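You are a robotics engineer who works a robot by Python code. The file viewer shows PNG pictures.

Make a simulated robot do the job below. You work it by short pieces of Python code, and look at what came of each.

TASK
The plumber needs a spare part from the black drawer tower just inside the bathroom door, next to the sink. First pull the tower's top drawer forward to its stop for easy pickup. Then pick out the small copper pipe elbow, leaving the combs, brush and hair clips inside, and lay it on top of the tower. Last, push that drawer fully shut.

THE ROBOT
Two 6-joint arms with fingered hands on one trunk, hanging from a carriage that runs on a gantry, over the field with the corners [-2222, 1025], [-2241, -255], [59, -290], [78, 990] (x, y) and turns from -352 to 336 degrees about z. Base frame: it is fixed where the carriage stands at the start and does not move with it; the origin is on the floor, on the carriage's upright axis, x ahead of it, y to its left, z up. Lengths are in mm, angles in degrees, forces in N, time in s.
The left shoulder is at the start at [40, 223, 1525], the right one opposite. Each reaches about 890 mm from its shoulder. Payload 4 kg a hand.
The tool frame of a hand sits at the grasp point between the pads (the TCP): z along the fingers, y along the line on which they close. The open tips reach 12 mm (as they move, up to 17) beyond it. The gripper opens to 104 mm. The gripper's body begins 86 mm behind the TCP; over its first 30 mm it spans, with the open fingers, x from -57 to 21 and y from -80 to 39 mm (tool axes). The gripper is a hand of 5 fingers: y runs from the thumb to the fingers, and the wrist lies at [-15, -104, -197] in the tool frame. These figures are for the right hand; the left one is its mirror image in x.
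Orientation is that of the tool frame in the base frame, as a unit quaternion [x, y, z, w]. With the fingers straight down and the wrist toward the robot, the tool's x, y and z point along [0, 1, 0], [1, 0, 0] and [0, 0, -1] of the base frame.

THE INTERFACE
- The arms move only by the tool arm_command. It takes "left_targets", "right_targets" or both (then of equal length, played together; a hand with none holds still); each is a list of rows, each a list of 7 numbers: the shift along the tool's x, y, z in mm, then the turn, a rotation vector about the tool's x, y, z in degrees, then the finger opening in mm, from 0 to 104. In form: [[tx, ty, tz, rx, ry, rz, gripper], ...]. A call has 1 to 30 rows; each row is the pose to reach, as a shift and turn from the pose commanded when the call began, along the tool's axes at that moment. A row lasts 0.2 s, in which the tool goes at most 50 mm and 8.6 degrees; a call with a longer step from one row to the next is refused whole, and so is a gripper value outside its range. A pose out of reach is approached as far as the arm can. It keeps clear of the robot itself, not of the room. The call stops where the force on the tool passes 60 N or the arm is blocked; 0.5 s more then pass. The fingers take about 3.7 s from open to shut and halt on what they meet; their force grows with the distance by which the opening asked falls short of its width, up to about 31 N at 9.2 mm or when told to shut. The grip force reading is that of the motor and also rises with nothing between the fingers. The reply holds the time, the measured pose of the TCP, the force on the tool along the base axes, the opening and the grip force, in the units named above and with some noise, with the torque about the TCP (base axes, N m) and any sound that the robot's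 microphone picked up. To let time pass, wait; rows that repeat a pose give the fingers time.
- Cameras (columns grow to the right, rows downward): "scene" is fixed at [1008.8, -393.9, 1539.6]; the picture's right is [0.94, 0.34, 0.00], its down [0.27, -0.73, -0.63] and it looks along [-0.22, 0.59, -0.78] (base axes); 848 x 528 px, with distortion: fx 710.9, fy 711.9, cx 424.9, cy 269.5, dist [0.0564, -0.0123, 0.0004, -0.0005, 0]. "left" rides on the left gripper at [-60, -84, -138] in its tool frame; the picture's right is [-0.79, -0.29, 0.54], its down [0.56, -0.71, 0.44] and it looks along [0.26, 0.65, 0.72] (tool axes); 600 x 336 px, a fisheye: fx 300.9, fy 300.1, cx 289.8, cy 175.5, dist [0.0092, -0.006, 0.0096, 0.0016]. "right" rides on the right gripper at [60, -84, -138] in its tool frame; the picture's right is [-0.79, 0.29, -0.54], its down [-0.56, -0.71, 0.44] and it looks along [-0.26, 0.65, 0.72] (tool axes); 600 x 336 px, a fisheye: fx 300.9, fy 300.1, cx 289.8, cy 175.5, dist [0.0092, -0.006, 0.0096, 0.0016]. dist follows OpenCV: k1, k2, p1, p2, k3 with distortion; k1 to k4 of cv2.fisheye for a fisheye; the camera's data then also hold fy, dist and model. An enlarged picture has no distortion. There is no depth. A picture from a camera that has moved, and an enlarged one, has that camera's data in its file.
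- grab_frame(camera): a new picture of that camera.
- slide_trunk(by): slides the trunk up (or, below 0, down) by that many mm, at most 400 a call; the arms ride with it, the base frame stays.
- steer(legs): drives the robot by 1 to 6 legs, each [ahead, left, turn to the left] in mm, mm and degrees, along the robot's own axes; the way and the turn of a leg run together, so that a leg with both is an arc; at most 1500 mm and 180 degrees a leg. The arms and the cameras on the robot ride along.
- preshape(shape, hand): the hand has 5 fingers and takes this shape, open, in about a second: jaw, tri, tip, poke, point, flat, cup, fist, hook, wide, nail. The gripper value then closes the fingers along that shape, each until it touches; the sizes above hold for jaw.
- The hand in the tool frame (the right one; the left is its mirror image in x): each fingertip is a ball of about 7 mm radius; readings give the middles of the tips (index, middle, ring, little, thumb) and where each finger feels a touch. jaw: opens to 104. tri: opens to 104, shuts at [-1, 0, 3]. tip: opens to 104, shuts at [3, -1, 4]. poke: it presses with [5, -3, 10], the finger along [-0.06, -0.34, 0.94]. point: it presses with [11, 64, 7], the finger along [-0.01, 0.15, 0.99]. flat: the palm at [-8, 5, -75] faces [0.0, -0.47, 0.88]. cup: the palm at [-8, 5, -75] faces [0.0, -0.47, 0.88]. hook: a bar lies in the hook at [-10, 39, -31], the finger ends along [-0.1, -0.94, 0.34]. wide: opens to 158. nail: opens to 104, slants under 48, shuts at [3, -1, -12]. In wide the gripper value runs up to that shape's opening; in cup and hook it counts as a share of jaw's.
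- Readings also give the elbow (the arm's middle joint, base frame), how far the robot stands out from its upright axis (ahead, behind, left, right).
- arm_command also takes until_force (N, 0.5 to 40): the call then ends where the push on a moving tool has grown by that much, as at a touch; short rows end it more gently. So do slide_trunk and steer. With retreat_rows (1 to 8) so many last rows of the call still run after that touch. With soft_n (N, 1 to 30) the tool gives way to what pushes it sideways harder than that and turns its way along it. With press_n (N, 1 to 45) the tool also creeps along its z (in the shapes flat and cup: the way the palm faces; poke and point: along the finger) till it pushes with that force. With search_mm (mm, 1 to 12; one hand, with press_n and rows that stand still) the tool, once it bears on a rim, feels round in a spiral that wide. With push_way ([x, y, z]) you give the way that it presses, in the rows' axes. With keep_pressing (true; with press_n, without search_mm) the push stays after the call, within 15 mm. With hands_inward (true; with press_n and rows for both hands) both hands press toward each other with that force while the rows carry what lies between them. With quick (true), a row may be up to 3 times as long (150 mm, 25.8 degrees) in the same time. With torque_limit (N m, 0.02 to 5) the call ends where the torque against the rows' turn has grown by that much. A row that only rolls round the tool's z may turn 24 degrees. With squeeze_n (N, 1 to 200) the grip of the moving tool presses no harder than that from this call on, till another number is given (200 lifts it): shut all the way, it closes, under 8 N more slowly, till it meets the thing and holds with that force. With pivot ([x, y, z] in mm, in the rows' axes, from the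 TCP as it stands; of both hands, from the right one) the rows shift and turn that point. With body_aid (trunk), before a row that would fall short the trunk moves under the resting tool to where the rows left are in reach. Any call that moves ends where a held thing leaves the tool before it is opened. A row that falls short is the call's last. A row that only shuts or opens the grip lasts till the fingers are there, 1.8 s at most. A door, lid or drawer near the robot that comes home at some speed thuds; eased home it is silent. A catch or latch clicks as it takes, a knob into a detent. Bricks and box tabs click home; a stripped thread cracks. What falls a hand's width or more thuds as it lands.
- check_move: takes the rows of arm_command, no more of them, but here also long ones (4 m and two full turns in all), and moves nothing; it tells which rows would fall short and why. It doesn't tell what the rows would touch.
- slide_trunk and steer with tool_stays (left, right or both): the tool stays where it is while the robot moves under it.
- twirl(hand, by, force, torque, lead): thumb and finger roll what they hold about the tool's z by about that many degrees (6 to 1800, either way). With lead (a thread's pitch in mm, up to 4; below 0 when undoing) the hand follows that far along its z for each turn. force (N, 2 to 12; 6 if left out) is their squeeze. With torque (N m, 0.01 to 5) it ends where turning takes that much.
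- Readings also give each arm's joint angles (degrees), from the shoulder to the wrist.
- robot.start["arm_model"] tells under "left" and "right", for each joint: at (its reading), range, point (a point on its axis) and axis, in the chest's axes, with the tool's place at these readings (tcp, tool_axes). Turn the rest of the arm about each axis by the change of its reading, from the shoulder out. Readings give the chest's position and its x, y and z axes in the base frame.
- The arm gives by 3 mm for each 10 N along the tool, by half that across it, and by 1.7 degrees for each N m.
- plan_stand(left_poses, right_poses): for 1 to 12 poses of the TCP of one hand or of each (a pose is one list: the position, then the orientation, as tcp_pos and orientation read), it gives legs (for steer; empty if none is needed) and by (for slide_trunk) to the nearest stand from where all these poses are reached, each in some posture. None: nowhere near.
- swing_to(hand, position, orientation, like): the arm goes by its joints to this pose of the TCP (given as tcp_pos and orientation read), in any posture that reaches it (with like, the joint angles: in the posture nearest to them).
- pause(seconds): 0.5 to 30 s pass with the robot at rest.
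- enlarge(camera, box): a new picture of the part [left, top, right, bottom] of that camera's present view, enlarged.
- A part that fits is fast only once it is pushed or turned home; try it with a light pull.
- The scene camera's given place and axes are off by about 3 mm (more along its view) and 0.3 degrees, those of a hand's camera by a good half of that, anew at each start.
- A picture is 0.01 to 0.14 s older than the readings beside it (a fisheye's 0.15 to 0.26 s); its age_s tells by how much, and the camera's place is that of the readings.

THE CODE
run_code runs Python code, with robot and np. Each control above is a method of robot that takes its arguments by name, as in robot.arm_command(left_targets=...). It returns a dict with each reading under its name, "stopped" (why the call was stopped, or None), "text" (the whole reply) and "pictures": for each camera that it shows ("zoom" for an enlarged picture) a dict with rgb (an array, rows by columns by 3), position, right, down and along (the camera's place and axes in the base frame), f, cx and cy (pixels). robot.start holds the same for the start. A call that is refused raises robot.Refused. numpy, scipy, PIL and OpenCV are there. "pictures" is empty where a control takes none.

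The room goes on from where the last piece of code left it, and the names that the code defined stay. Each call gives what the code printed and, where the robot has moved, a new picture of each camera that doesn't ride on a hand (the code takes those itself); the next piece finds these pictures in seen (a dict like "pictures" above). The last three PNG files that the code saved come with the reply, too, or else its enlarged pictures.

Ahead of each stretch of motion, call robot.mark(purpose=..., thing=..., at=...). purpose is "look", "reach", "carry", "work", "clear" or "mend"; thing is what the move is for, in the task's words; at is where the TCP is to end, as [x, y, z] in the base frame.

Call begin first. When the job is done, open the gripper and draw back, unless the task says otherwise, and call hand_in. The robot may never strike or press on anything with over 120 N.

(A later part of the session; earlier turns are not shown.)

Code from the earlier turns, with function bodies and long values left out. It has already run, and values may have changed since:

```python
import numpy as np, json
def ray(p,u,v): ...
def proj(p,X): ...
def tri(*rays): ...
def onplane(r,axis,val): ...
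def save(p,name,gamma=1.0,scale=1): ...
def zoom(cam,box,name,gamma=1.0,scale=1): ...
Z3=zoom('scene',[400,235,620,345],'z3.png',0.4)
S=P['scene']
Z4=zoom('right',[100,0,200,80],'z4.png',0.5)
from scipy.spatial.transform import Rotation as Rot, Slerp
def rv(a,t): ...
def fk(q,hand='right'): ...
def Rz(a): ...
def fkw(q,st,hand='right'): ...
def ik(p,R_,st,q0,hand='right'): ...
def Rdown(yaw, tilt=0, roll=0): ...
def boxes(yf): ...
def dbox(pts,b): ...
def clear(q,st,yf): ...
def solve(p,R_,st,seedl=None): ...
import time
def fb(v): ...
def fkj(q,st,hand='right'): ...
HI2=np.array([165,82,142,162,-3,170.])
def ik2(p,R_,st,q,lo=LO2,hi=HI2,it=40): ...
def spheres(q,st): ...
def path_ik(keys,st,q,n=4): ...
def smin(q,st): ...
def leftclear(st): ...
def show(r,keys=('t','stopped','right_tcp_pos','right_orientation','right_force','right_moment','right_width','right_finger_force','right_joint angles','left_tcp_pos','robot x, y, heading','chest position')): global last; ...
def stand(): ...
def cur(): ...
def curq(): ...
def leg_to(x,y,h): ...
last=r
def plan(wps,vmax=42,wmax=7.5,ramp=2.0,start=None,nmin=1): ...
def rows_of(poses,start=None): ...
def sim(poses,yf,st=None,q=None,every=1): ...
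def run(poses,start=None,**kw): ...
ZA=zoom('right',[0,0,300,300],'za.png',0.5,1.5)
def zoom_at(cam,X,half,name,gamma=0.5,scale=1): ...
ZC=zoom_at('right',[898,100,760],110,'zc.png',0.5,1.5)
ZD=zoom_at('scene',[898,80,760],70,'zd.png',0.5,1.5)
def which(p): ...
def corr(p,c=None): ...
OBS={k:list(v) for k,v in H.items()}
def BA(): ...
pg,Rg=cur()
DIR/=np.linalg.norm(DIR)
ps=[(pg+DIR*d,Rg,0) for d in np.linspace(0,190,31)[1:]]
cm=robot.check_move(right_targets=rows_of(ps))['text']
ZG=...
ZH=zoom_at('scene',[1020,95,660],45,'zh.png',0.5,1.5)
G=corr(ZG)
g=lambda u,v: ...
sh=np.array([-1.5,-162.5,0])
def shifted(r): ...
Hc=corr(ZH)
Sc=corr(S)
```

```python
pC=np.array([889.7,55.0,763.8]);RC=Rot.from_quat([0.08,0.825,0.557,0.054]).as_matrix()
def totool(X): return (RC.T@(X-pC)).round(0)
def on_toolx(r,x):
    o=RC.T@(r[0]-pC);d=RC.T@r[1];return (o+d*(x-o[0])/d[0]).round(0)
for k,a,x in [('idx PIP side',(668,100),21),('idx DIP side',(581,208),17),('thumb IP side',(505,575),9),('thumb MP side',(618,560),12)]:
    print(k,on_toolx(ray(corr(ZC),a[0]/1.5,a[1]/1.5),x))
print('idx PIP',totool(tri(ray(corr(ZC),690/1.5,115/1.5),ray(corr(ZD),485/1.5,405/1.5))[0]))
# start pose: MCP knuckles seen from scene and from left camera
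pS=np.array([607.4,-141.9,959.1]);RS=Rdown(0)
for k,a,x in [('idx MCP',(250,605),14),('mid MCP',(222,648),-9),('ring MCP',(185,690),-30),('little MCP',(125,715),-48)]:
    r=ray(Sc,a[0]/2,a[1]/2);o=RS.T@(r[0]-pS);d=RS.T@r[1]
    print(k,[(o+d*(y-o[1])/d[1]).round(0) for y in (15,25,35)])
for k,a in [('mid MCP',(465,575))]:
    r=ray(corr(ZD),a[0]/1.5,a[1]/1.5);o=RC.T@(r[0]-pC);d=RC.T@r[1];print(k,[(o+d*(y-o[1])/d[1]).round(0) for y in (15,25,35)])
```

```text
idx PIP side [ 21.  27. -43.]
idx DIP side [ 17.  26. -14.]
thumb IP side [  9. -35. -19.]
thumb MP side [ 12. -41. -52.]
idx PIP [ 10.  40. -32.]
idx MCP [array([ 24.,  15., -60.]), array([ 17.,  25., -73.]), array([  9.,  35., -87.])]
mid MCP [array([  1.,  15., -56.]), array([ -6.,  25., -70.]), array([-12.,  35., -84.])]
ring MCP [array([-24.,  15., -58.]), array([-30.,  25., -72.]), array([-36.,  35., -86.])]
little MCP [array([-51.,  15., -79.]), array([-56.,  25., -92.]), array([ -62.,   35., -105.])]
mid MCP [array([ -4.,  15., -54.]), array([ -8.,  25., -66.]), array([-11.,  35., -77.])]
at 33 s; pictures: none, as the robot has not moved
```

```python
def boxes(yf):
    return {'wallL':([405,122,0],[545,2000,2100]),'wallR':([410,-3000,0],[542,-650,2100]),'door':([530,-720,0],[1360,-660,2000]),
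    'top':([688,180,835],[1115,460,853]),'postL':([688,183,0],[706,460,853]),'low':([688,170,0],[1115,460,640]),'rail':([1100,180,0],[1116,460,912]),'sink':([1140,0,0],[1750,470,797]),
    'dL':([708,yf,645],[716,185,830]),'dR':([1088,yf,645],[1095,185,828]),'dF':([704,yf,645],[1097,yf+12,830]),
    'white':([732,196,853],[762,262,972]),'red':([890,238,853],[922,302,976]),'can':([998,262,853],[1038,302,990])}
def spheres(q,st):
    p,R_,J,ax=fkj(q,st);out=[]
    def seg(a,b,r1,r2,n,name):
        for s in np.linspace(0,1,n): out.append((a+(b-a)*s,r1+(r2-r1)*s,name))
    W=J[3]+ax[3]*((J[4]-J[3])@ax[3])
    seg(J[1],J[2],60,57,8,'upper');seg(J[2],J[3],55,40,5,'elbow');seg(J[3],W,30,30,16,'fore');seg(W-ax[3]*40,W,38,38,3,'w');seg(W,J[4],38,48,3,'wrist');seg(J[4],J[5],42,36,3,'wrist')
    seg(J[5],p+R_@[-18,-5,-90],36,36,4,'palm')
    out.append((p+R_@[60,-84,-138],20,'cam'));out.append((p+R_@[65,-100,-160],14,'cam'))
    for a,r in [([10,40,-32],10),([-10,42,-32],10),([-30,40,-34],10),([-50,30,-45],9),([15,25,-70],12),([-30,25,-72],12),([-53,18,-82],11)]: out.append((p+R_@a,r,'knuckle'))
    return out
def clear_all(q,st,yf,n=3):
    s=spheres(q,st);pts=np.array([a[0] for a in s]);r=np.array([a[1] for a in s]);o=[]
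    for k,b in boxes(yf).items():
        d=dbox(pts,b)-r;i=d.argmin();o.append((round(float(d[i])),k,s[i][2]))
    return sorted(o)[:n]
YF=-41;PK=np.array([1029,88,662.])
res=[];t0=time.time()
for yaw in (0,8,16):
 for tilt in (4,8,12):
  for roll in (0,):
   for h in (55,60,65,70,75):
    for y in (-40,0,40,80):
     for z in (990,1030,1070):
        st=[60,y,z,h];R_=Rdown(yaw,tilt,roll)
        q,e=ik2(PK,R_,st,[45,50,40,10,-40,15],it=25)
        if e<0.5: res.append((yaw,tilt,roll,st,q.round(0).tolist(),round(smin(q,st)),clear_all(q,st,YF)))
print(time.time()-t0,len(res))
def score(r):
    c=min([a[0] for a in r[6] if a[2]!='knuckle']);return min(c,-r[5]/2.5)
for r in sorted(res,key=lambda r:-score(r))[:30]: print(r)
```

```text
1.6912155151367188 254
(16, 8, 0, [60, 40, 1030, 75], [-6.0, 71.0, 46.0, 58.0, -31.0, 30.0], -27, [(7, 'dR', 'knuckle'), (13, 'dF', 'elbow'), (13, 'dL', 'elbow')])
(0, 8, 0, [60, 80, 1030, 75], [-17.0, 74.0, 50.0, 46.0, -34.0, 62.0], -25, [(12, 'dR', 'knuckle'), (13, 'dL', 'fore'), (25, 'dF', 'elbow')])
(0, 4, 0, [60, 80, 1030, 75], [-4.0, 71.0, 44.0, 50.0, -40.0, 47.0], -24, [(9, 'dR', 'knuckle'), (12, 'dL', 'elbow'), (20, 'top', 'cam')])
(8, 8, 0, [60, 80, 1070, 75], [-1.0, 66.0, 38.0, 50.0, -29.0, 35.0], -24, [(10, 'dR', 'knuckle'), (15, 'dL', 'fore'), (24, 'wallL', 'upper')])
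(16, 12, 0, [60, 80, 1070, 75], [-11.0, 68.0, 42.0, 60.0, -19.0, 29.0], -23, [(10, 'dR', 'knuckle'), (15, 'dF', 'wrist'), (16, 'dL', 'fore')])
(8, 4, 0, [60, 80, 1030, 75], [-7.0, 73.0, 43.0, 60.0, -35.0, 34.0], -22, [(8, 'dR', 'knuckle'), (21, 'dL', 'elbow'), (26, 'wallL', 'upper')])
(8, 8, 0, [60, 80, 1030, 75], [-22.0, 76.0, 50.0, 57.0, -27.0, 52.0], -22, [(10, 'dR', 'knuckle'), (23, 'dL', 'fore'), (32, 'wallL', 'upper')])
(0, 12, 0, [60, 80, 1030, 75], [-26.0, 75.0, 53.0, 37.0, -29.0, 78.0], -23, [(8, 'dL', 'fore'), (15, 'dR', 'knuckle'), (23, 'dF', 'fore')])
(16, 4, 0, [60, 40, 1030, 75], [10.0, 68.0, 37.0, 58.0, -39.0, 16.0], -20, [(5, 'dR', 'knuckle'), (10, 'dL', 'elbow'), (20, 'dF', 'elbow')])
(16, 8, 0, [60, 80, 1030, 75], [-22.0, 77.0, 48.0, 72.0, -23.0, 32.0], -20, [(7, 'dR', 'knuckle'), (20, 'dF', 'wrist'), (31, 'wallL', 'upper')])
(16, 4, 0, [60, 40, 990, 75], [-7.0, 77.0, 47.0, 67.0, -38.0, 26.0], -19, [(5, 'dR', 'knuckle'), (13, 'dL', 'elbow'), (14, 'dF', 'elbow')])
(16, 4, 0, [60, 80, 1030, 75], [-4.0, 73.0, 39.0, 72.0, -34.0, 15.0], -19, [(5, 'dR', 'knuckle'), (24, 'wallL', 'upper'), (25, 'dF', 'wrist')])
(16, 8, 0, [60, 40, 1070, 75], [12.0, 63.0, 32.0, 55.0, -31.0, 14.0], -18, [(7, 'dR', 'knuckle'), (18, 'dL', 'fore'), (20, 'dF', 'wrist')])
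(16, 8, 0, [60, 80, 1070, 75], [2.0, 67.0, 34.0, 66.0, -28.0, 12.0], -18, [(7, 'dR', 'knuckle'), (20, 'dF', 'wrist'), (21, 'wallL', 'upper')])
(8, 12, 0, [60, 80, 1030, 75], [-33.0, 77.0, 53.0, 43.0, -19.0, 73.0], -17, [(13, 'dR', 'knuckle'), (16, 'dL', 'fore'), (20, 'dF', 'fore')])
(0, 8, 0, [60, 80, 1070, 75], [1.0, 64.0, 38.0, 38.0, -34.0, 49.0], -27, [(6, 'dL', 'fore'), (12, 'dR', 'knuckle'), (22, 'wallL', 'upper')])
(8, 8, 0, [60, 40, 1070, 75], [11.0, 62.0, 34.0, 41.0, -33.0, 33.0], -24, [(6, 'dL', 'fore'), (10, 'dR', 'knuckle'), (26, 'dF', 'elbow')])
(16, 12, 0, [60, 40, 1030, 75], [-16.0, 73.0, 51.0, 51.0, -23.0, 46.0], -26, [(6, 'dF', 'fore'), (8, 'dL', 'fore'), (10, 'dR', 'knuckle')])
(16, 12, 0, [60, 80, 1030, 75], [-35.0, 79.0, 52.0, 58.0, -13.0, 55.0], -15, [(10, 'dR', 'knuckle'), (15, 'dF', 'wrist'), (23, 'dL', 'fore')])
(8, 8, 0, [60, 40, 1070, 70], [31.0, 55.0, 25.0, 30.0, -34.0, 22.0], -15, [(5, 'dL', 'fore'), (11, 'dR', 'knuckle'), (33, 'top', 'w')])
(8, 8, 0, [60, 80, 1070, 70], [20.0, 59.0, 32.0, 39.0, -33.0, 24.0], -22, [(5, 'dL', 'fore'), (10, 'dR', 'knuckle'), (29, 'wallL', 'upper')])
(16, 12, 0, [60, 40, 1070, 75], [0.0, 64.0, 40.0, 50.0, -24.0, 29.0], -27, [(5, 'dL', 'fore'), (10, 'dR', 'knuckle'), (15, 'dF', 'elbow')])
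(16, 8, 0, [60, 80, 1070, 70], [24.0, 60.0, 27.0, 52.0, -32.0, 3.0], -12, [(7, 'dR', 'knuckle'), (19, 'dL', 'elbow'), (20, 'dF', 'wrist')])
(16, 12, 0, [60, 40, 1070, 65], [39.0, 50.0, 23.0, 34.0, -29.0, 5.0], -11, [(5, 'dL', 'fore'), (10, 'dR', 'knuckle'), (15, 'dF', 'wrist')])
(0, 4, 0, [60, 80, 1070, 75], [18.0, 62.0, 25.0, 40.0, -37.0, 31.0], -10, [(4, 'wallL', 'upper'), (9, 'dR', 'knuckle'), (16, 'top', 'w')])
(0, 8, 0, [60, 40, 990, 75], [-15.0, 77.0, 55.0, 46.0, -41.0, 64.0], -19, [(4, 'dF', 'elbow'), (4, 'dL', 'elbow'), (12, 'dR', 'knuckle')])
(8, 4, 0, [60, 40, 990, 75], [-6.0, 76.0, 49.0, 57.0, -41.0, 41.0], -21, [(4, 'dL', 'elbow'), (6, 'dF', 'elbow'), (8, 'dR', 'knuckle')])
(8, 8, 0, [60, 0, 1070, 75], [26.0, 57.0, 26.0, 31.0, -34.0, 28.0], -16, [(4, 'dL', 'fore'), (10, 'dR', 'knuckle'), (31, 'dF', 'elbow')])
(16, 4, 0, [60, 80, 1030, 70], [23.0, 64.0, 33.0, 52.0, -42.0, 6.0], -18, [(4, 'dL', 'elbow'), (5, 'dR', 'knuckle'), (25, 'dF', 'wrist')])
(8, 8, 0, [60, 40, 1030, 75], [-4.0, 70.0, 47.0, 46.0, -35.0, 45.0], -30, [(3, 'dL', 'fore'), (5, 'dF', 'elbow'), (10, 'dR', 'knuckle')])
at 33 s; pictures: none, as the robot has not moved
```

```python
ZJ=zoom('scene',[0,60,160,528],'zj.png',0.7,1.5)
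for yaw,tilt in [(8,8),(16,10)]:
    qq=Rot.from_matrix(Rdown(yaw,tilt)).as_quat().tolist()
    print(robot.plan_stand(right_poses=[PK.tolist()+qq])['text'])
for X in ([58,-203,904],[58,-203,700],[58,-203,500],[261,-303,904]): print(X,proj(corr(ZJ),X)*1.5)
```

```text
zj.png (527, 848, 3) {'position': array([1008.8, -393.9, 1539.6]), 'right': array([0.9395, 0.3425, 0.    ]), 'down': array([ 0.2655, -0.7284, -0.6316]), 'along': array([-0.2163,  0.5934, -0.7753]), 'f': 812.1, 'cx': 494.7, 'cy': 236.2, 'age_s': 0.097}
legs: [[191.2, 135.9, 0.0], [0.0, 0.0, 15.0]]
by: 0.0
legs: [[184.7, 131.2, 0.0], [0.0, 0.0, 15.0]]
by: 0.0
[58, -203, 904] [[-508.15181503  378.75731923]]
[58, -203, 700] [[-305.38873027  537.65229844]]
[58, -203, 500] [[-161.82498032  650.15581007]]
[261, -303, 904] [[-419.74878661  598.96178023]]
at 33 s; pictures: scene, zj.png
```

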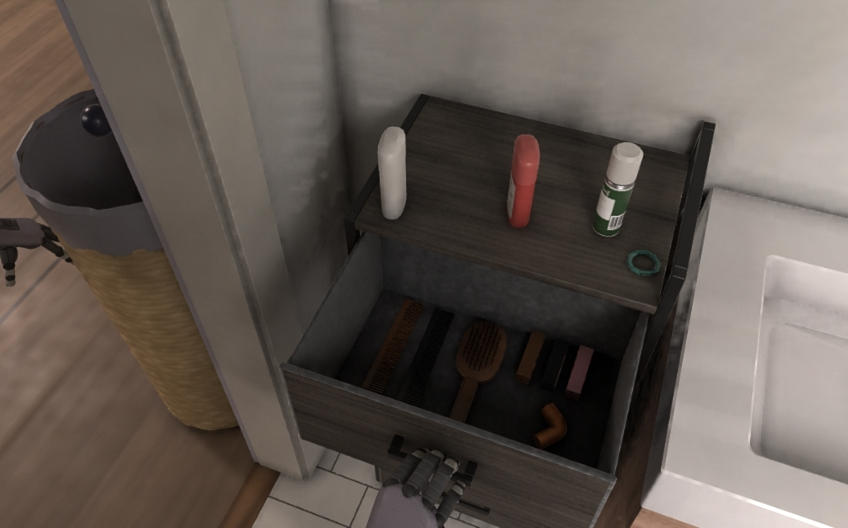

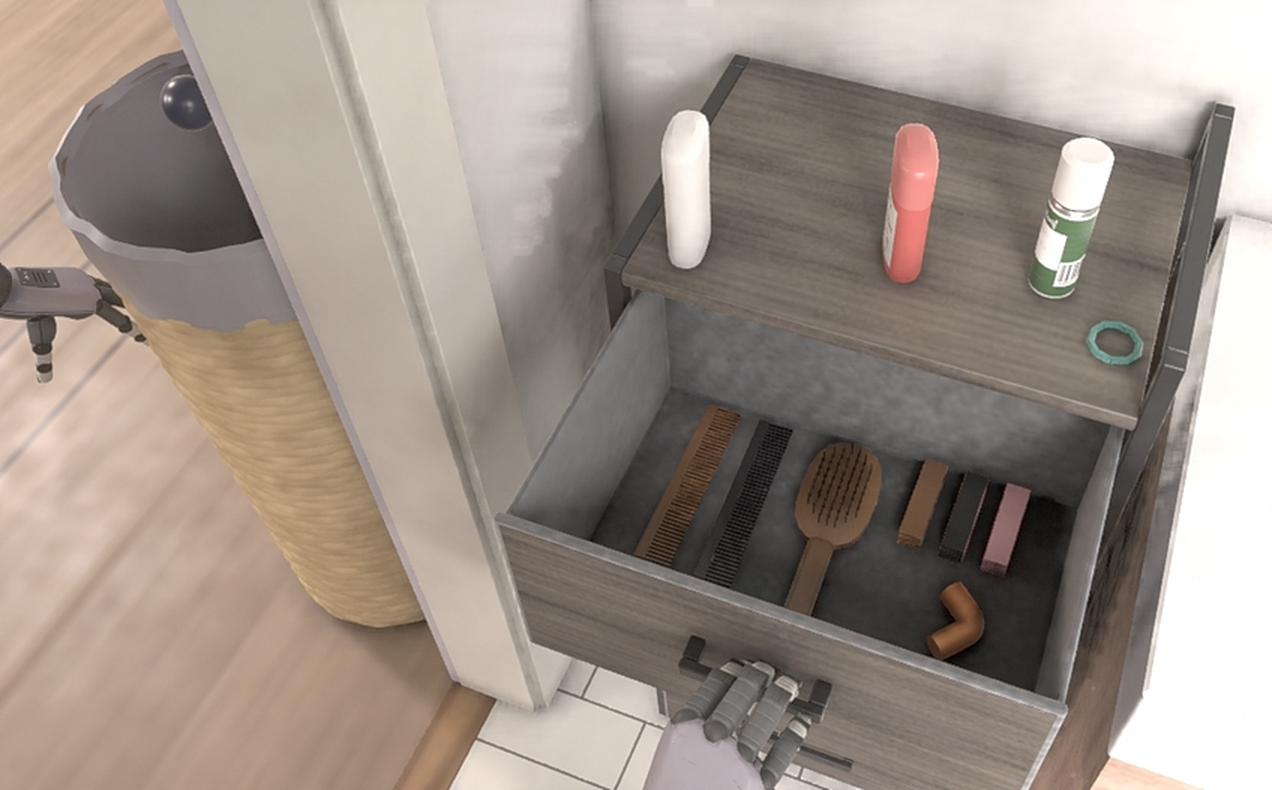

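```python
from scipy.optimize import differential_evolution
def clear_f(q,st,yf):
    s=spheres(q,st);pts=np.array([a[0] for a in s]);r=np.array([a[1] for a in s]);kn=np.array([a[2]=='knuckle' for a in s])
    d=np.min([dbox(pts,b)-r for b in boxes(yf).values()],axis=0);return d[~kn].min(),d[kn].min()
def obj(v):
    st=[60,v[0],v[1],v[2]];q,e=ik2(PK,Rdown(*v[3:]),st,[10,65,42,50,-32,35],it=20)
    if e>0.5: return 50+e
    c,k=clear_f(q,st,YF);return -min(c,2*k,-smin(q,st)/1.6)
for ymax in (20,45,70):
    s=differential_evolution(obj,[(-40,ymax),(950,1110),(62,88),(0,20),(0,12),(-6,6)],maxiter=40,popsize=10,seed=1,polish=False,tol=1e-3)
    v=s.x;st=[60,v[0],v[1],v[2]];q,e=ik2(PK,Rdown(*v[3:]),st,[10,65,42,50,-32,35])
    print(ymax,v.round(1),q.round(0),round(smin(q,st)),clear_all(q,st,YF,5))
```

```text
20 [  19.9 1052.4   79.4    6.6    8.5    2.3] [-13.  70.  44.  50. -28.  52.] -26 [(11, 'dR', 'knuckle'), (16, 'dL', 'fore'), (22, 'dF', 'elbow'), (41, 'top', 'cam'), (63, 'sink', 'knuckle')]
45 [  33.6 1052.1   77.7   16.     9.    -2.9] [-11.  70.  44.  53. -27.  36.] -26 [(9, 'dR', 'knuckle'), (16, 'dL', 'fore'), (22, 'dF', 'elbow'), (51, 'top', 'cam'), (58, 'wallL', 'upper')]
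70 [  57.5 1048.5   76.9    4.4    7.6    1.4] [-13.  71.  45.  50. -30.  51.] -26 [(11, 'dR', 'knuckle'), (16, 'dL', 'fore'), (26, 'dF', 'elbow'), (34, 'top', 'cam'), (41, 'wallL', 'upper')]
at 33 s; pictures: none, as the robot has not moved
```

```python
RP=Rdown(6,8.5,1.0);ST2=[60,30,1050,78.5];LIFT=210
qP,e=ik2(PK,RP,ST2,[10,65,42,50,-32,35]);print(qP.round(0),e,smin(qP,ST2),clear_all(qP,ST2,YF,5))
HI3=HI2.copy();HI3[1]=89
for dx in (-30,-20,-10,0,8,14):
    q,e=ik2(PK+[dx,0,0],RP,ST2,qP,hi=HI3);print(dx,q.round(0),round(e,1),round(smin(q,ST2)),clear_all(q,ST2,YF,2))
st1=stand()
for hm,ym,back in [(66.5,30,0),(68,0,10),(70,-30,15),(72,-60,15),(66,10,20),(74,-110,15)]:
    stm=[60,ym,1050+LIFT,hm]
    q,e=ik2(PK+[-back,0,0],RP,ST2,qP,hi=HI3)
    A,RA,_,_=fkj(q,stm);out=[]
    for s in np.linspace(0,1,5):
        st=np.array(stm)*(1-s)+s*np.array([st1[0],st1[1],stm[2],st1[3]]);q,e=ik2(A,RA,st,q,hi=HI3);out.append((round(q[2]),round(e),round(smin(q,st))))
    print(hm,ym,back,A.round(0),out)
```

```text
[-12.  70.  45.  47. -30.  53.] 0.24240545868595467 -27.001808855853795 [(11, 'dR', 'knuckle'), (13, 'dL', 'fore'), (20, 'dF', 'elbow'), (37, 'top', 'cam'), (59, 'wallL', 'upper')]
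-30 [-58.  86.  58.  34. -14. 111.] 2.4 0 [(10, 'dF', 'w'), (38, 'top', 'cam')]
-20 [-38.  78.  56.  44. -23.  81.] 0.1 -17 [(21, 'dF', 'fore'), (27, 'dL', 'fore')]
-10 [-24.  74.  51.  47. -27.  66.] 0.1 -26 [(19, 'dL', 'fore'), (21, 'dR', 'knuckle')]
0 [-12.  70.  45.  47. -30.  53.] 0.2 -27 [(11, 'dR', 'knuckle'), (13, 'dL', 'fore')]
8 [ -2.  68.  38.  47. -31.  43.] 0.1 -23 [(3, 'dR', 'knuckle'), (9, 'dL', 'fore')]
14 [  8.  66.  31.  46. -32.  34.] 0.2 -16 [(-2, 'dR', 'knuckle'), (7, 'dL', 'elbow')]
66.5 30 0 [1020. -115.  872.] [(45, 0, -27), (43, 0, -40), (33, 0, -36), (12, 20, -4), (12, 65, -9)]
68 0 10 [1014. -118.  872.] [(51, 0, -26), (48, 0, -44), (39, 0, -46), (18, 0, -14), (12, 52, -8)]
70 -30 15 [1012. -114.  872.] [(54, 0, -22), (50, 0, -46), (41, 0, -48), (20, 0, -19), (12, 49, -8)]
72 -60 15 [1014. -110.  872.] [(54, 0, -22), (49, 0, -45), (39, 0, -45), (12, 4, -2), (12, 50, -7)]
66 10 20 [ 999. -139.  872.] [(56, 0, -17), (55, 0, -47), (49, 0, -59), (38, 0, -51), (12, 15, -8)]
74 -110 15 [1016. -127.  872.] [(54, 0, -22), (49, 0, -44), (39, 0, -44), (18, 0, -13), (12, 38, -5)]
at 33 s; pictures: none, as the robot has not moved
```

```python
p,R_=cur();pc=p+np.array([0,-2,0])   # commanded pose lies ~2 mm beyond (6 N pull)
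A=np.array([968,-112,872.])
pre=[(pc,R_,20),(pc+[0,-1,3],R_,25),(pc+[0,-9,4],R_,30)]
plan.w=30
ps=pre+plan([(pc+[2,-32,10],R_,34),(A,RP,42)],start=(pre[-1][0],R_),vmax=24,ramp=1.5)
q=sim(ps,YF)
rowsA=rows_of(ps,(pc,R_));print(robot.check_move(right_targets=rowsA)['text'])
st=stand()
for z in np.linspace(904,1260,5):
    st[2]=z;q,e=ik2(A,RP,st,q);print('slide',round(z),q.round(0),round(e),round(smin(q,st)),clear_all(q,st,YF,1))
stm=np.array([60+A[0]-PK[0]+4,30+A[1]-PK[1],1260,78.5]);print(stm)
for s in np.linspace(0,1,6):
    s_=np.array(st)*(1-s)+s*stm;q,e=ik2(A,RP,s_,q);print('steer',q.round(0),round(e),round(smin(q,s_)))
```

```text
0 [896. -60. 753.] [ 34.  58.  49. 149. -61. -90.] 0 (21, 'dF', 'knuckle') -62
1 [896. -61. 756.] [ 34.  59.  49. 149. -60. -90.] 0 (22, 'dF', 'knuckle') -63
2 [896. -69. 757.] [ 33.  60.  49. 150. -61. -90.] 0 (30, 'dF', 'knuckle') -62
3 [897. -81. 760.] [ 32.  61.  49. 152. -62. -90.] 0 (43, 'dF', 'knuckle') -61
4 [902. -97. 773.] [ 30.  64.  50. 153. -61. -89.] 0 (58, 'dF', 'knuckle') -60
5 [ 911. -103.  789.] [ 24.  69.  59. 155. -49. -83.] 0 (61, 'dF', 'knuckle') -58
6 [ 917. -106.  800.] [ 18.  74.  67. 155. -37. -75.] 0 (63, 'dF', 'knuckle') -46
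7 [ 922. -108.  809.] [ 13.  80.  74. 149. -26. -63.] 0 (65, 'dF', 'knuckle') -30
8 [ 928. -109.  817.] [  9.  82.  82. 130. -16. -38.] 14 (58, 'dF', 'knuckle') -18
9 [ 933. -110.  825.] [  6.  82.  88.  84. -14.   9.] 4 (67, 'dF', 'knuckle') -22
10 [ 938. -111.  832.] [ 15.  75.  89.  64. -29.  22.] 0 (71, 'dF', 'knuckle') -34
11 [ 942. -111.  838.] [ 26.  68.  88.  54. -45.  24.] 0 (74, 'dF', 'knuckle') -54
12 [ 947. -111.  845.] [ 37.  60.  86.  44. -59.  23.] 0 (76, 'dF', 'knuckle') -72
13 [ 952. -112.  851.] [ 46.  53.  82.  34. -71.  21.] 0 (79, 'dF', 'knuckle') -85
14 [ 956. -112.  857.] [ 55.  47.  76.  24. -79.  19.] 0 (82, 'dF', 'knuckle') -91
15 [ 961. -112.  863.] [ 63.  42.  68.  13. -84.  17.] 0 (84, 'dF', 'knuckle') -91
16 [ 966. -112.  869.] [ 72.  37.  58.   2. -86.  16.] 0 (87, 'dF', 'knuckle') -84
17 [ 968. -112.  872.] [ 76.  35.  52.  -3. -86.  16.] 0 (89, 'dF', 'knuckle') -77
every row is in reach
right fingertips at the last pose, as now bent (base frame): [[977.0, -108.0, 871.0], [980.0, -124.0, 871.0], [988.0, -140.0, 876.0], [977.0, -158.0, 885.0], [962.0, -116.0, 870.0]]
slide 904 [ 76.  35.  52.  -3. -86.  16.] 0 -77 [(89, 'dF', 'knuckle')]
slide 993 [ 61.  37.  60.   3. -82.  22.] 0 -87 [(89, 'dF', 'knuckle')]
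slide 1082 [ 49.  38.  62.   6. -74.  27.] 0 -90 [(89, 'dF', 'knuckle')]
slide 1171 [ 42.  36.  56.   5. -63.  31.] 0 -85 [(89, 'dF', 'knuckle')]
slide 1260 [ 41.  32.  43.   1. -48.  34.] 0 -65 [(89, 'dF', 'knuckle')]
[   3.  -170.  1260.    78.5]
steer [ 41.  32.  43.   1. -48.  34.] 0 -65
steer [ 34.  40.  47.   8. -48.  36.] 0 -66
steer [ 26.  48.  49.  16. -47.  40.] 0 -63
steer [ 15.  56.  50.  25. -44.  45.] 0 -54
steer [  1.  64.  50.  35. -38.  51.] 0 -41
steer [-17.  71.  48.  47. -29.  58.] 0 -27
at 33 s; pictures: scene
```

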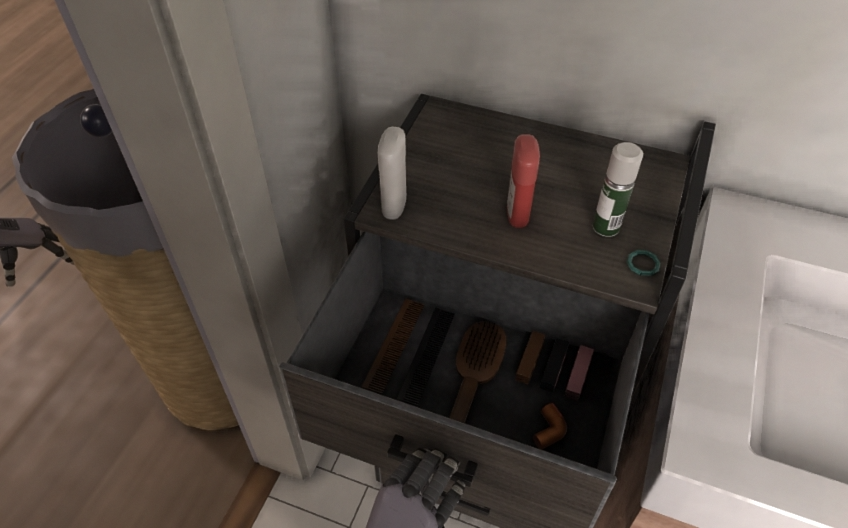

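```python
plan.w=30
ps=pre+plan([(pc+[3,-30,9],Rdown(80,64),33),([945,-106,815],Rdown(60,28),38),(A,RP,42)],start=(pre[-1][0],R_),vmax=24,ramp=1.5)
q=sim(ps,YF)
rowsA=rows_of(ps,(pc,R_));print(robot.check_move(right_targets=rowsA)['text'])
```

```text
0 [896. -60. 753.] [ 34.  58.  49. 149. -61. -90.] 0 (21, 'dF', 'knuckle') -62
1 [896. -61. 756.] [ 34.  59.  49. 149. -60. -90.] 0 (22, 'dF', 'knuckle') -63
2 [896. -69. 757.] [ 33.  60.  49. 150. -61. -90.] 0 (30, 'dF', 'knuckle') -62
3 [898. -80. 759.] [ 31.  62.  50. 150. -61. -88.] 0 (41, 'dF', 'knuckle') -62
4 [903. -93. 767.] [ 30.  65.  55. 145. -57. -81.] 0 (48, 'dF', 'knuckle') -62
5 [910. -98. 775.] [ 29.  67.  60. 136. -53. -71.] 0 (47, 'dF', 'knuckle') -61
6 [ 918. -100.  784.] [ 31.  68.  65. 123. -51. -59.] 0 (44, 'dF', 'knuckle') -60
7 [ 926. -102.  792.] [ 34.  67.  68. 108. -52. -47.] 0 (41, 'dF', 'knuckle') -62
8 [ 935. -104.  801.] [ 39.  65.  70.  93. -57. -36.] 0 (40, 'dF', 'knuckle') -64
9 [ 942. -105.  811.] [ 44.  61.  71.  79. -63. -27.] 0 (41, 'dF', 'knuckle') -68
10 [ 948. -107.  821.] [ 47.  59.  72.  67. -66. -19.] 0 (47, 'dF', 'knuckle') -72
11 [ 953. -108.  831.] [ 51.  56.  72.  56. -71. -12.] 0 (53, 'dF', 'knuckle') -76
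12 [ 958. -109.  839.] [ 55.  52.  72.  46. -75.  -7.] 0 (58, 'dF', 'knuckle') -80
13 [ 961. -110.  846.] [ 59.  49.  70.  36. -78.  -2.] 0 (64, 'dF', 'knuckle') -82
14 [ 964. -111.  853.] [ 63.  45.  67.  27. -81.   2.] 0 (70, 'dF', 'knuckle') -84
15 [ 966. -111.  859.] [ 66.  42.  64.  18. -83.   5.] 0 (75, 'dF', 'knuckle') -84
16 [ 967. -112.  864.] [ 70.  39.  60.   9. -85.   9.] 0 (81, 'dF', 'knuckle') -83
17 [ 968. -112.  869.] [ 74.  36.  55.   1. -86.  13.] 0 (86, 'dF', 'knuckle') -80
18 [ 968. -112.  872.] [ 76.  35.  52.  -3. -86.  16.] 0 (89, 'dF', 'knuckle') -77
every row is in reach
right fingertips at the last pose, as now bent (base frame): [[977.0, -108.0, 871.0], [980.0, -124.0, 871.0], [988.0, -140.0, 876.0], [977.0, -158.0, 885.0], [962.0, -116.0, 870.0]]
at 33 s; pictures: scene
```

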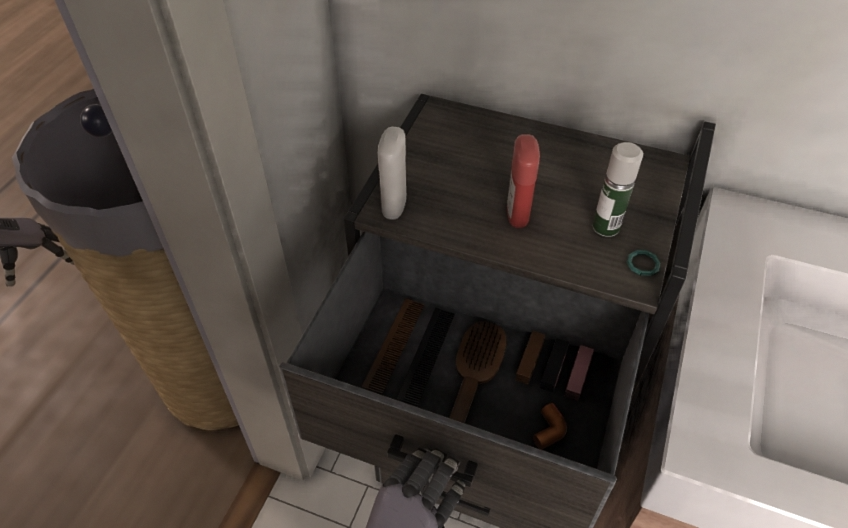

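```python
robot.mark(purpose='clear',thing="the tower's top drawer handle",at=A.tolist())
r=run(ps,start=(pc,R_))
if not r['stopped']:
    robot.mark(purpose='reach',thing='small copper pipe elbow',at=PK.tolist())
    r=robot.slide_trunk(by=356,tool_stays='right');show(r)
ZK=zoom('scene',[300,200,680,528],'zk.png',0.5,1.5)
ZL=zoom_at('right',[1000,90,700],130,'zl.png',0.5,1.5)
```

```text
t : 38.5
stopped : None
right_tcp_pos : [967.8, -114.1, 873.5]
right_orientation : [0.666, 0.742, 0.059, 0.041]
right_force : [-0.1, 0.9, -0.5]
right_moment : [0.01, 0.01, 0.03]
right_width : 40.8
right_finger_force : 0.1
right_joint angles : [76.8, 34.8, 0.0, 51.0, -3.2, -86.2, 15.6]
left_tcp_pos : [-22.7, 209.9, 423.3]
robot x, y, heading : [60.7, -205.3, 53.6]
chest position : [59.2, -204.5, 903.7]
  * right joints allow a turn about the tool's z of : [40.0, -50.0]
t : 44.2
stopped : None
right_tcp_pos : [968.4, -116.4, 871.7]
right_orientation : [0.669, 0.74, 0.06, 0.04]
right_force : [0.2, -0.3, 1.0]
right_moment : [0.01, -0.03, -0.03]
right_width : 40.8
right_finger_force : 0.1
right_joint angles : [41.2, 32.4, 0.0, 43.3, 1.7, -48.9, 33.5]
left_tcp_pos : [-22.8, 209.8, 778.0]
robot x, y, heading : [60.7, -205.3, 53.6]
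chest position : [58.3, -204.6, 1258.3]
zk.png (527, 848, 3) {'position': array([1008.8, -393.9, 1539.6]), 'right': array([0.9395, 0.3425, 0.    ]), 'down': array([ 0.2655, -0.7284, -0.6316]), 'along': array([-0.2163,  0.5934, -0.7753]), 'f': 1150.7, 'cx': 319.7, 'cy': 112.1, 'age_s': 0.121}
px 62 160 [0, 30, 191, 290]
zl.png (600, 600, 3) {'position': array([860. , -68.8, 997.2]), 'right': array([ 0.2902, -0.774 ,  0.5629]), 'down': array([-0.5776, -0.6106, -0.5418]), 'along': array([ 0.763 , -0.1679, -0.6242]), 'f': 428.9, 'cx': 713.4, 'cy': 342.6, 'age_s': 0.206}
at 44 s; pictures: scene, zk.png, zl.png
```

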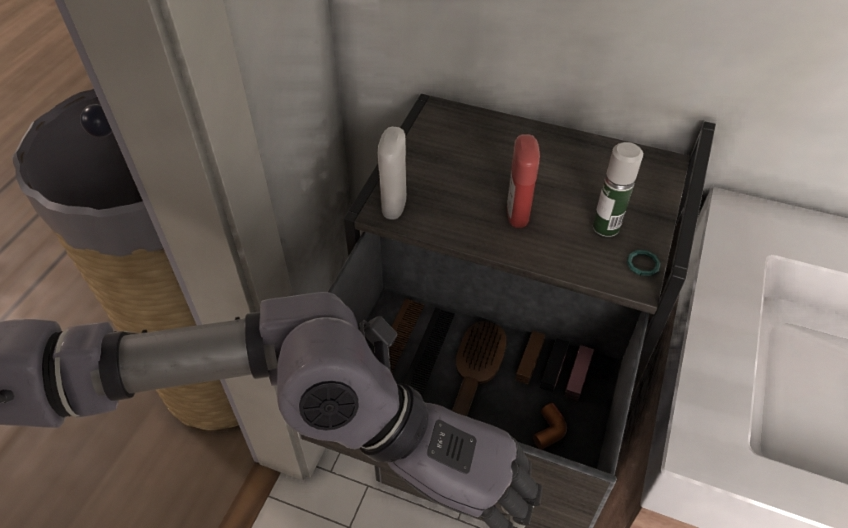

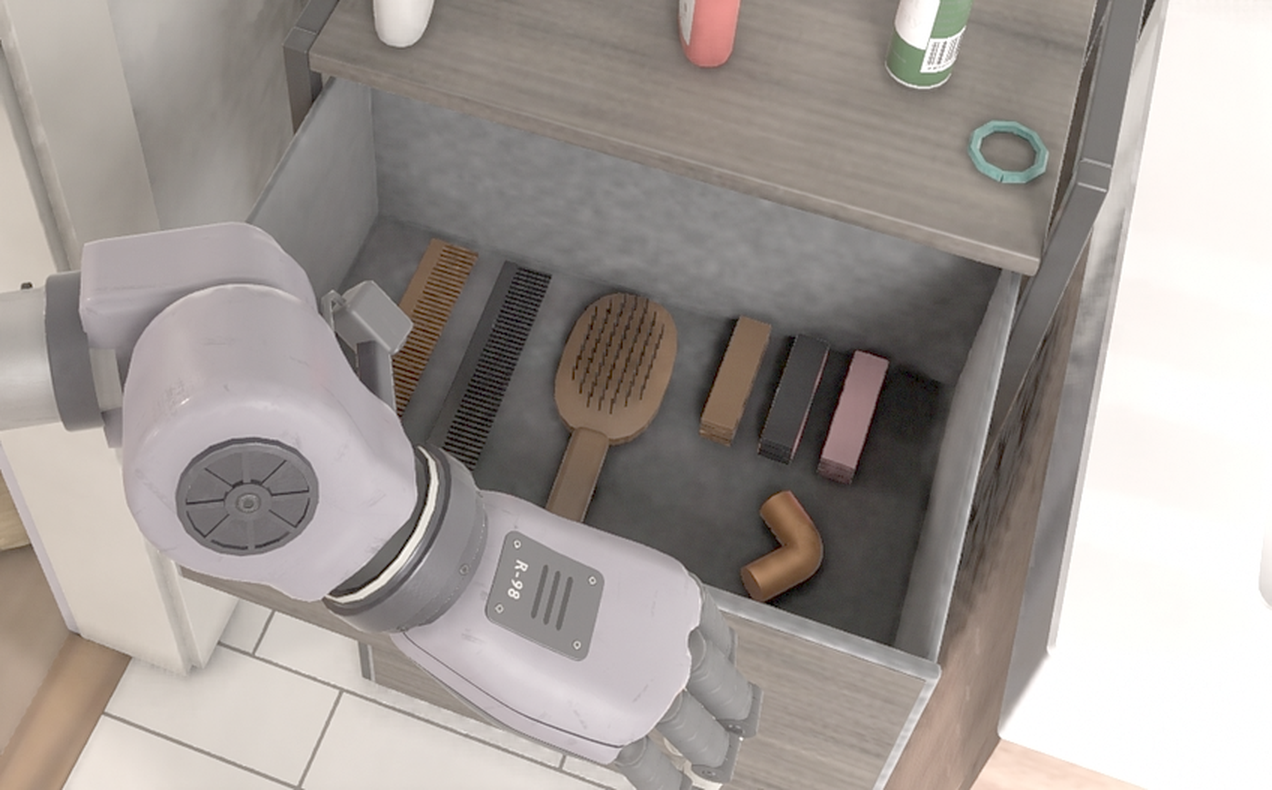

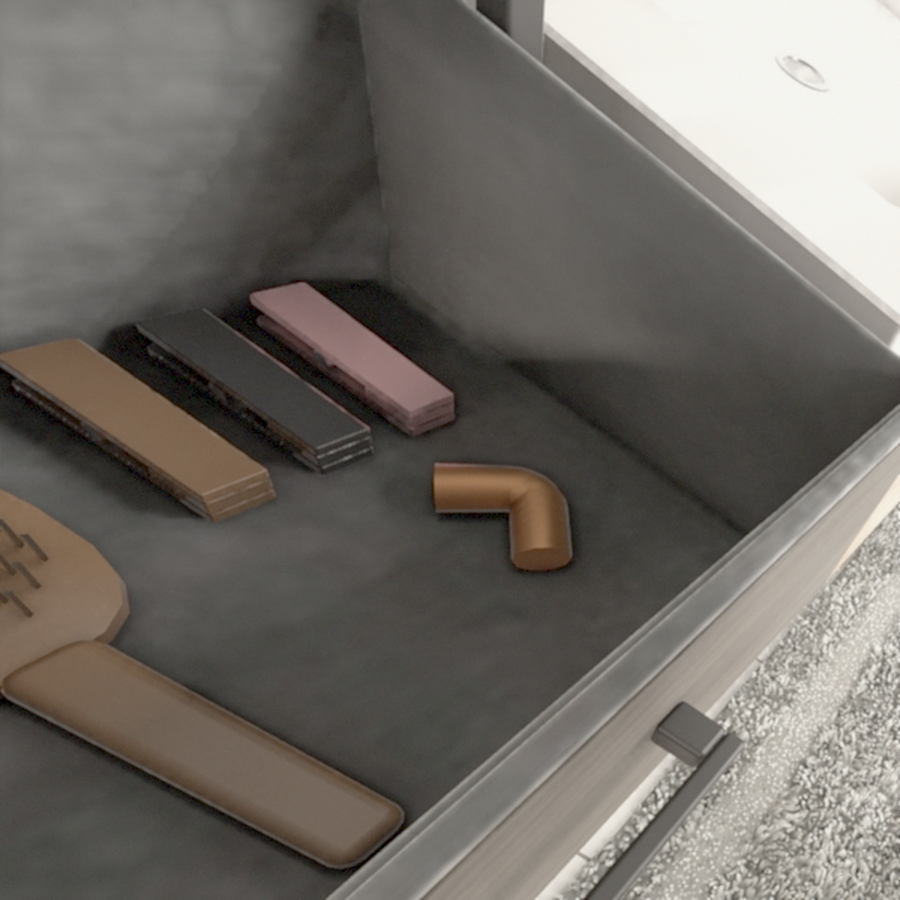

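```python
OBS['e2c']=[(ZH,483/1.5,610/1.5),(ZL,542/1.5,558/1.5)]
OBS['e1c']=[(ZH,566/1.5,305/1.5),(ZL,435/1.5,488/1.5)]
OBS['pinkBR']=[(ZH,839/1.5,241/1.5),(ZL,455/1.5,420/1.5)]
OBS['pinkBL']=[(ZH,720/1.5,203/1.5),(ZL,414/1.5,436/1.5)]
OBS['brownBR']=[(ZH,404/1.5,101/1.5),(ZL,276/1.5,497/1.5)]
PT=BA()
for k in ('e1c','e2c','pinkBR','pinkBL','brownBR','topFR','drTL','drTR'):print(k,PT[k])
print('inner',tri(ray(corr(ZH),596/1.5,468/1.5),ray(corr(ZL),511/1.5,512/1.5)))
p,R_,J,ax=fkj(curq(),stand());W=J[3]+ax[3]*((J[4]-J[3])@ax[3]);Sc=corr(S)
print('model tcp err',(p-cur()[0]).round(1),'elbow',J[2].round(0),last['right_elbow'])
for n,X in [('elbow',J[2]),('J5',J[3]),('mid',(J[3]+W)/2),('W',W),('J6',J[4])]: print(n,X.round(0),proj(Sc,X)[0].round(0),'mm/px',round((X-Sc['position'])@Sc['along']/711,2))
leg=leg_to(4,-174,78);print(leg)
r=robot.steer(legs=[leg],tool_stays='right');show(r);print(r['stands out'])
```

```text
{'scene': array([ 0.22,  0.26,  0.23,  0.99, -1.3 , -4.11]), 'right': array([-0.18, -0.38, -0.05,  2.99, -0.94,  0.39])} rms 0.54
e1c [1008.7  116.7  651.9]
e2c [1008.9   62.   651.8]
pinkBR [1047.6  150.   639.7]
pinkBL [1027.9  149.6  641.9]
brownBR [974.8 152.7 638.4]
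topFR [1101.3  179.   851.9]
drTL [706.2 129.9 829.8]
drTR [1099.4  126.4  826.4]
inner (array([1019.5,   90.2,  651.5]), [1.5, 1.5])
model tcp err [-1.2  3.7  0.3] elbow [ 537. -242. 1060.] [537.0, -243.5, 1060.7]
elbow [ 537. -242. 1060.] [-83. 363.] mm/px 0.8
J5 [ 628. -202. 1031.] [ 65. 374.] mm/px 0.83
mid [ 718. -149. 1030.] [198. 353.] mm/px 0.85
W [ 809.  -95. 1029.] [322. 334.] mm/px 0.87
J6 [ 838. -145. 1052.] [327. 377.] mm/px 0.8
[5.3, 65.0, 24.4]
t : 48.2
stopped : None
right_tcp_pos : [969.1, -119.1, 874.0]
right_orientation : [0.668, 0.74, 0.06, 0.043]
right_force : [-0.1, -0.8, -1.3]
right_moment : [0.03, -0.01, 0.0]
right_width : 40.8
right_finger_force : 0.1
right_joint angles : [-13.4, 70.6, 0.0, 47.0, 46.8, -30.5, 54.8]
left_tcp_pos : [-243.0, 170.9, 778.6]
robot x, y, heading : [4.2, -169.0, 77.3]
chest position : [2.3, -173.6, 1258.1]
[360.0, 206.0, 379.0, 994.0]
at 48 s; pictures: scene
```

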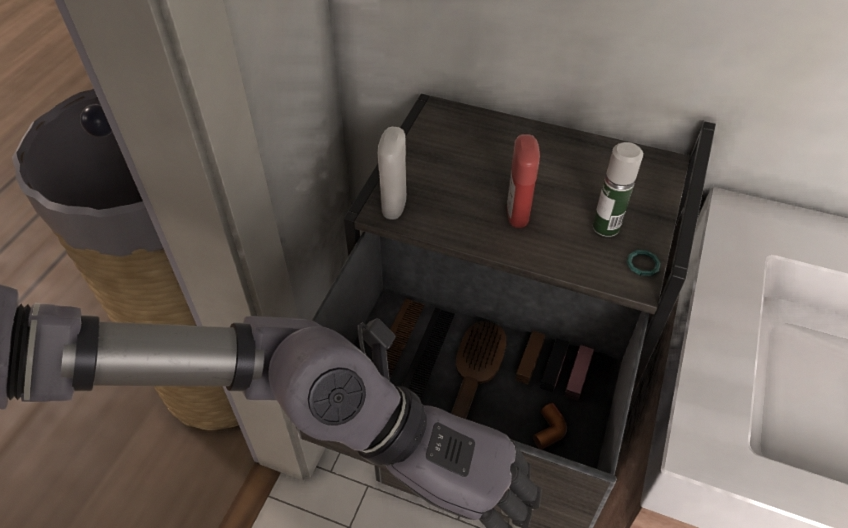

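```python
def spheres(q,st):
    p,R_,J,ax=fkj(q,st);out=[]
    def seg(a,b,r1,r2,n,name):
        for s in np.linspace(0,1,n): out.append((a+(b-a)*s,r1+(r2-r1)*s,name))
    W=J[3]+ax[3]*((J[4]-J[3])@ax[3])
    seg(J[1],J[2],60,57,8,'upper');seg(J[2],J[3]-ax[3]*40,57,48,4,'elbow');seg(J[3]-ax[3]*20,J[3]+ax[3]*35,42,40,4,'j5');seg(J[3]+ax[3]*35,W,28,28,16,'fore');seg(W-ax[3]*45,W,38,38,3,'w');seg(W,J[4],38,48,3,'wrist');seg(J[4],J[5],42,36,3,'wrist')
    seg(J[5],p+R_@[-18,-5,-90],36,36,4,'palm')
    out.append((p+R_@[60,-84,-138],20,'cam'));out.append((p+R_@[65,-100,-160],14,'cam'))
    for a,r in [([10,40,-32],10),([-10,42,-32],10),([-30,40,-34],10),([-50,30,-45],9),([15,25,-70],12),([-30,25,-72],12),([-53,18,-82],11)]: out.append((p+R_@a,r,'knuckle'))
    return out
PK=np.array([1028.5,90,654.])
print(last['chest axes'],(fkj(curq(),stand())[0]-cur()[0]).round(1))
res=[]
for h in (77.3,78.5,80):
 for y in (30,40,50):
  for z in (1025,1040,1055,1070):
   for yaw in (4,8,12):
    for tilt in (5,7,9):
        st=[60,y,z,h];q,e=ik2(PK,Rdown(yaw,tilt,1),st,[0,68,42,50,-32,45],it=20)
        if e<.5:
            c,k=clear_f(q,st,YF);res.append((min(c,-smin(q,st)/1.3),st,yaw,tilt,q.round(0).tolist(),round(smin(q,st)),clear_all(q,st,YF)))
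for r_ in sorted(res,key=lambda r:-r[0])[:16]:print(r_[1:])
```

```text
[[0.2141, 0.9768, -0.0001], [-0.9768, 0.2141, 0.0003], [0.0003, 0.0001, 1.0]] [-0.  -5.6 -0.8]
([60, 50, 1040, 80], 4, 7, [-26.0, 75.0, 46.0, 57.0, -26.0, 59.0], -21, [(11, 'dR', 'knuckle'), (16, 'dL', 'j5'), (30, 'dF', 'j5')])
([60, 40, 1040, 80], 12, 7, [-23.0, 75.0, 44.0, 67.0, -23.0, 41.0], -21, [(8, 'dR', 'knuckle'), (20, 'dL', 'j5'), (27, 'dF', 'wrist')])
([60, 50, 1040, 80], 4, 5, [-19.0, 74.0, 43.0, 60.0, -30.0, 50.0], -21, [(10, 'dR', 'knuckle'), (16, 'dL', 'j5'), (32, 'top', 'cam')])
([60, 40, 1025, 78.5], 12, 5, [-15.0, 75.0, 44.0, 68.0, -30.0, 34.0], -20, [(7, 'dR', 'knuckle'), (16, 'dL', 'j5'), (25, 'dF', 'j5')])
([60, 50, 1040, 78.5], 12, 5, [-11.0, 72.0, 40.0, 67.0, -30.0, 29.0], -20, [(7, 'dR', 'knuckle'), (16, 'dL', 'j5'), (29, 'dF', 'wrist')])
([60, 50, 1055, 80], 12, 9, [-23.0, 72.0, 43.0, 63.0, -20.0, 43.0], -21, [(10, 'dR', 'knuckle'), (16, 'dL', 'j5'), (25, 'dF', 'wrist')])
([60, 50, 1055, 80], 12, 7, [-17.0, 71.0, 40.0, 68.0, -24.0, 33.0], -20, [(8, 'dR', 'knuckle'), (18, 'dL', 'j5'), (27, 'dF', 'wrist')])
([60, 50, 1040, 80], 8, 7, [-27.0, 75.0, 46.0, 63.0, -23.0, 52.0], -20, [(10, 'dR', 'knuckle'), (20, 'dL', 'j5'), (32, 'dF', 'j5')])
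([60, 50, 1040, 80], 8, 5, [-20.0, 74.0, 42.0, 67.0, -28.0, 41.0], -20, [(9, 'dR', 'knuckle'), (20, 'dL', 'j5'), (33, 'wallL', 'upper')])
([60, 30, 1040, 80], 12, 5, [-11.0, 72.0, 40.0, 66.0, -30.0, 31.0], -20, [(7, 'dR', 'knuckle'), (15, 'dL', 'j5'), (29, 'dF', 'wrist')])
([60, 40, 1025, 78.5], 12, 7, [-24.0, 77.0, 47.0, 66.0, -25.0, 44.0], -20, [(8, 'dR', 'knuckle'), (17, 'dL', 'j5'), (22, 'dF', 'j5')])
([60, 40, 1040, 80], 12, 9, [-29.0, 75.0, 47.0, 62.0, -19.0, 51.0], -20, [(10, 'dR', 'knuckle'), (18, 'dL', 'j5'), (24, 'dF', 'j5')])
([60, 40, 1040, 80], 8, 5, [-15.0, 73.0, 41.0, 63.0, -30.0, 41.0], -21, [(9, 'dR', 'knuckle'), (15, 'dL', 'j5'), (31, 'dF', 'j5')])
([60, 50, 1025, 78.5], 8, 5, [-21.0, 76.0, 46.0, 65.0, -29.0, 44.0], -20, [(9, 'dR', 'knuckle'), (17, 'dL', 'j5'), (29, 'dF', 'j5')])
([60, 40, 1040, 80], 8, 7, [-23.0, 74.0, 45.0, 60.0, -26.0, 50.0], -22, [(10, 'dR', 'knuckle'), (15, 'dL', 'j5'), (26, 'dF', 'j5')])
([60, 50, 1040, 80], 12, 7, [-27.0, 76.0, 45.0, 71.0, -21.0, 41.0], -19, [(8, 'dR', 'knuckle'), (24, 'dL', 'j5'), (27, 'dF', 'wrist')])
at 48 s; pictures: none, as the robot has not moved
```

```python
def stand():
    c=last['chest position'];a=last['chest axes'][0];return [c[0],c[1],c[2],float(np.degrees(np.arctan2(a[1],a[0])))]
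leg=leg_to(63,43,78.0);print(leg)
robot.mark(purpose='reach',thing='small copper pipe elbow',at=PK.tolist())
r=robot.steer(legs=[leg]);show(r);print(stand(),(fkj(curq(),stand())[0]-cur()[0]).round(1))
ZM=zoom_at('right',[1020,90,655],75,'zm.png',0.5,1.5)
ZN=zoom('right',[0,100,300,336],'zn.png',0.5,1.5)
```

```text
[219.7, -12.1, 0.7]
t : 50.2
stopped : None
right_tcp_pos : [1021.4, 114.1, 874.2]
right_orientation : [0.659, 0.749, 0.06, 0.041]
right_force : [0.1, 0.7, -0.1]
right_moment : [0.01, 0.07, 0.0]
right_width : 40.8
right_finger_force : 0.2
right_joint angles : [-13.3, 70.6, 0.0, 46.9, 46.8, -30.5, 54.7]
left_tcp_pos : [-192.9, 377.4, 777.5]
robot x, y, heading : [56.6, 36.9, 78.9]
chest position : [57.7, 36.5, 1259.9]
[57.7, 36.5, 1259.9, 78.9069384713989] [ 1.7 -1.9  1.2]
px 195 323 [120, 248, 270, 336]
zm.png (600, 600, 3) {'position': array([913.6, 159.2, 998.5]), 'right': array([ 0.306 , -0.7668,  0.5642]), 'down': array([-0.5619, -0.6239, -0.5431]), 'along': array([ 0.7685, -0.1509, -0.6218]), 'f': 935.9, 'cx': 662.5, 'cy': -129.6, 'age_s': 0.198}
zn.png (600, 600, 3) {'position': array([913.6, 159.2, 998.5]), 'right': array([ 0.306 , -0.7668,  0.5642]), 'down': array([-0.5619, -0.6239, -0.5431]), 'along': array([ 0.7685, -0.1509, -0.6218]), 'f': 359.2, 'cx': 586.3, 'cy': 205.0, 'age_s': 0.198}
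at 50 s; pictures: scene, zm.png, zn.png
```

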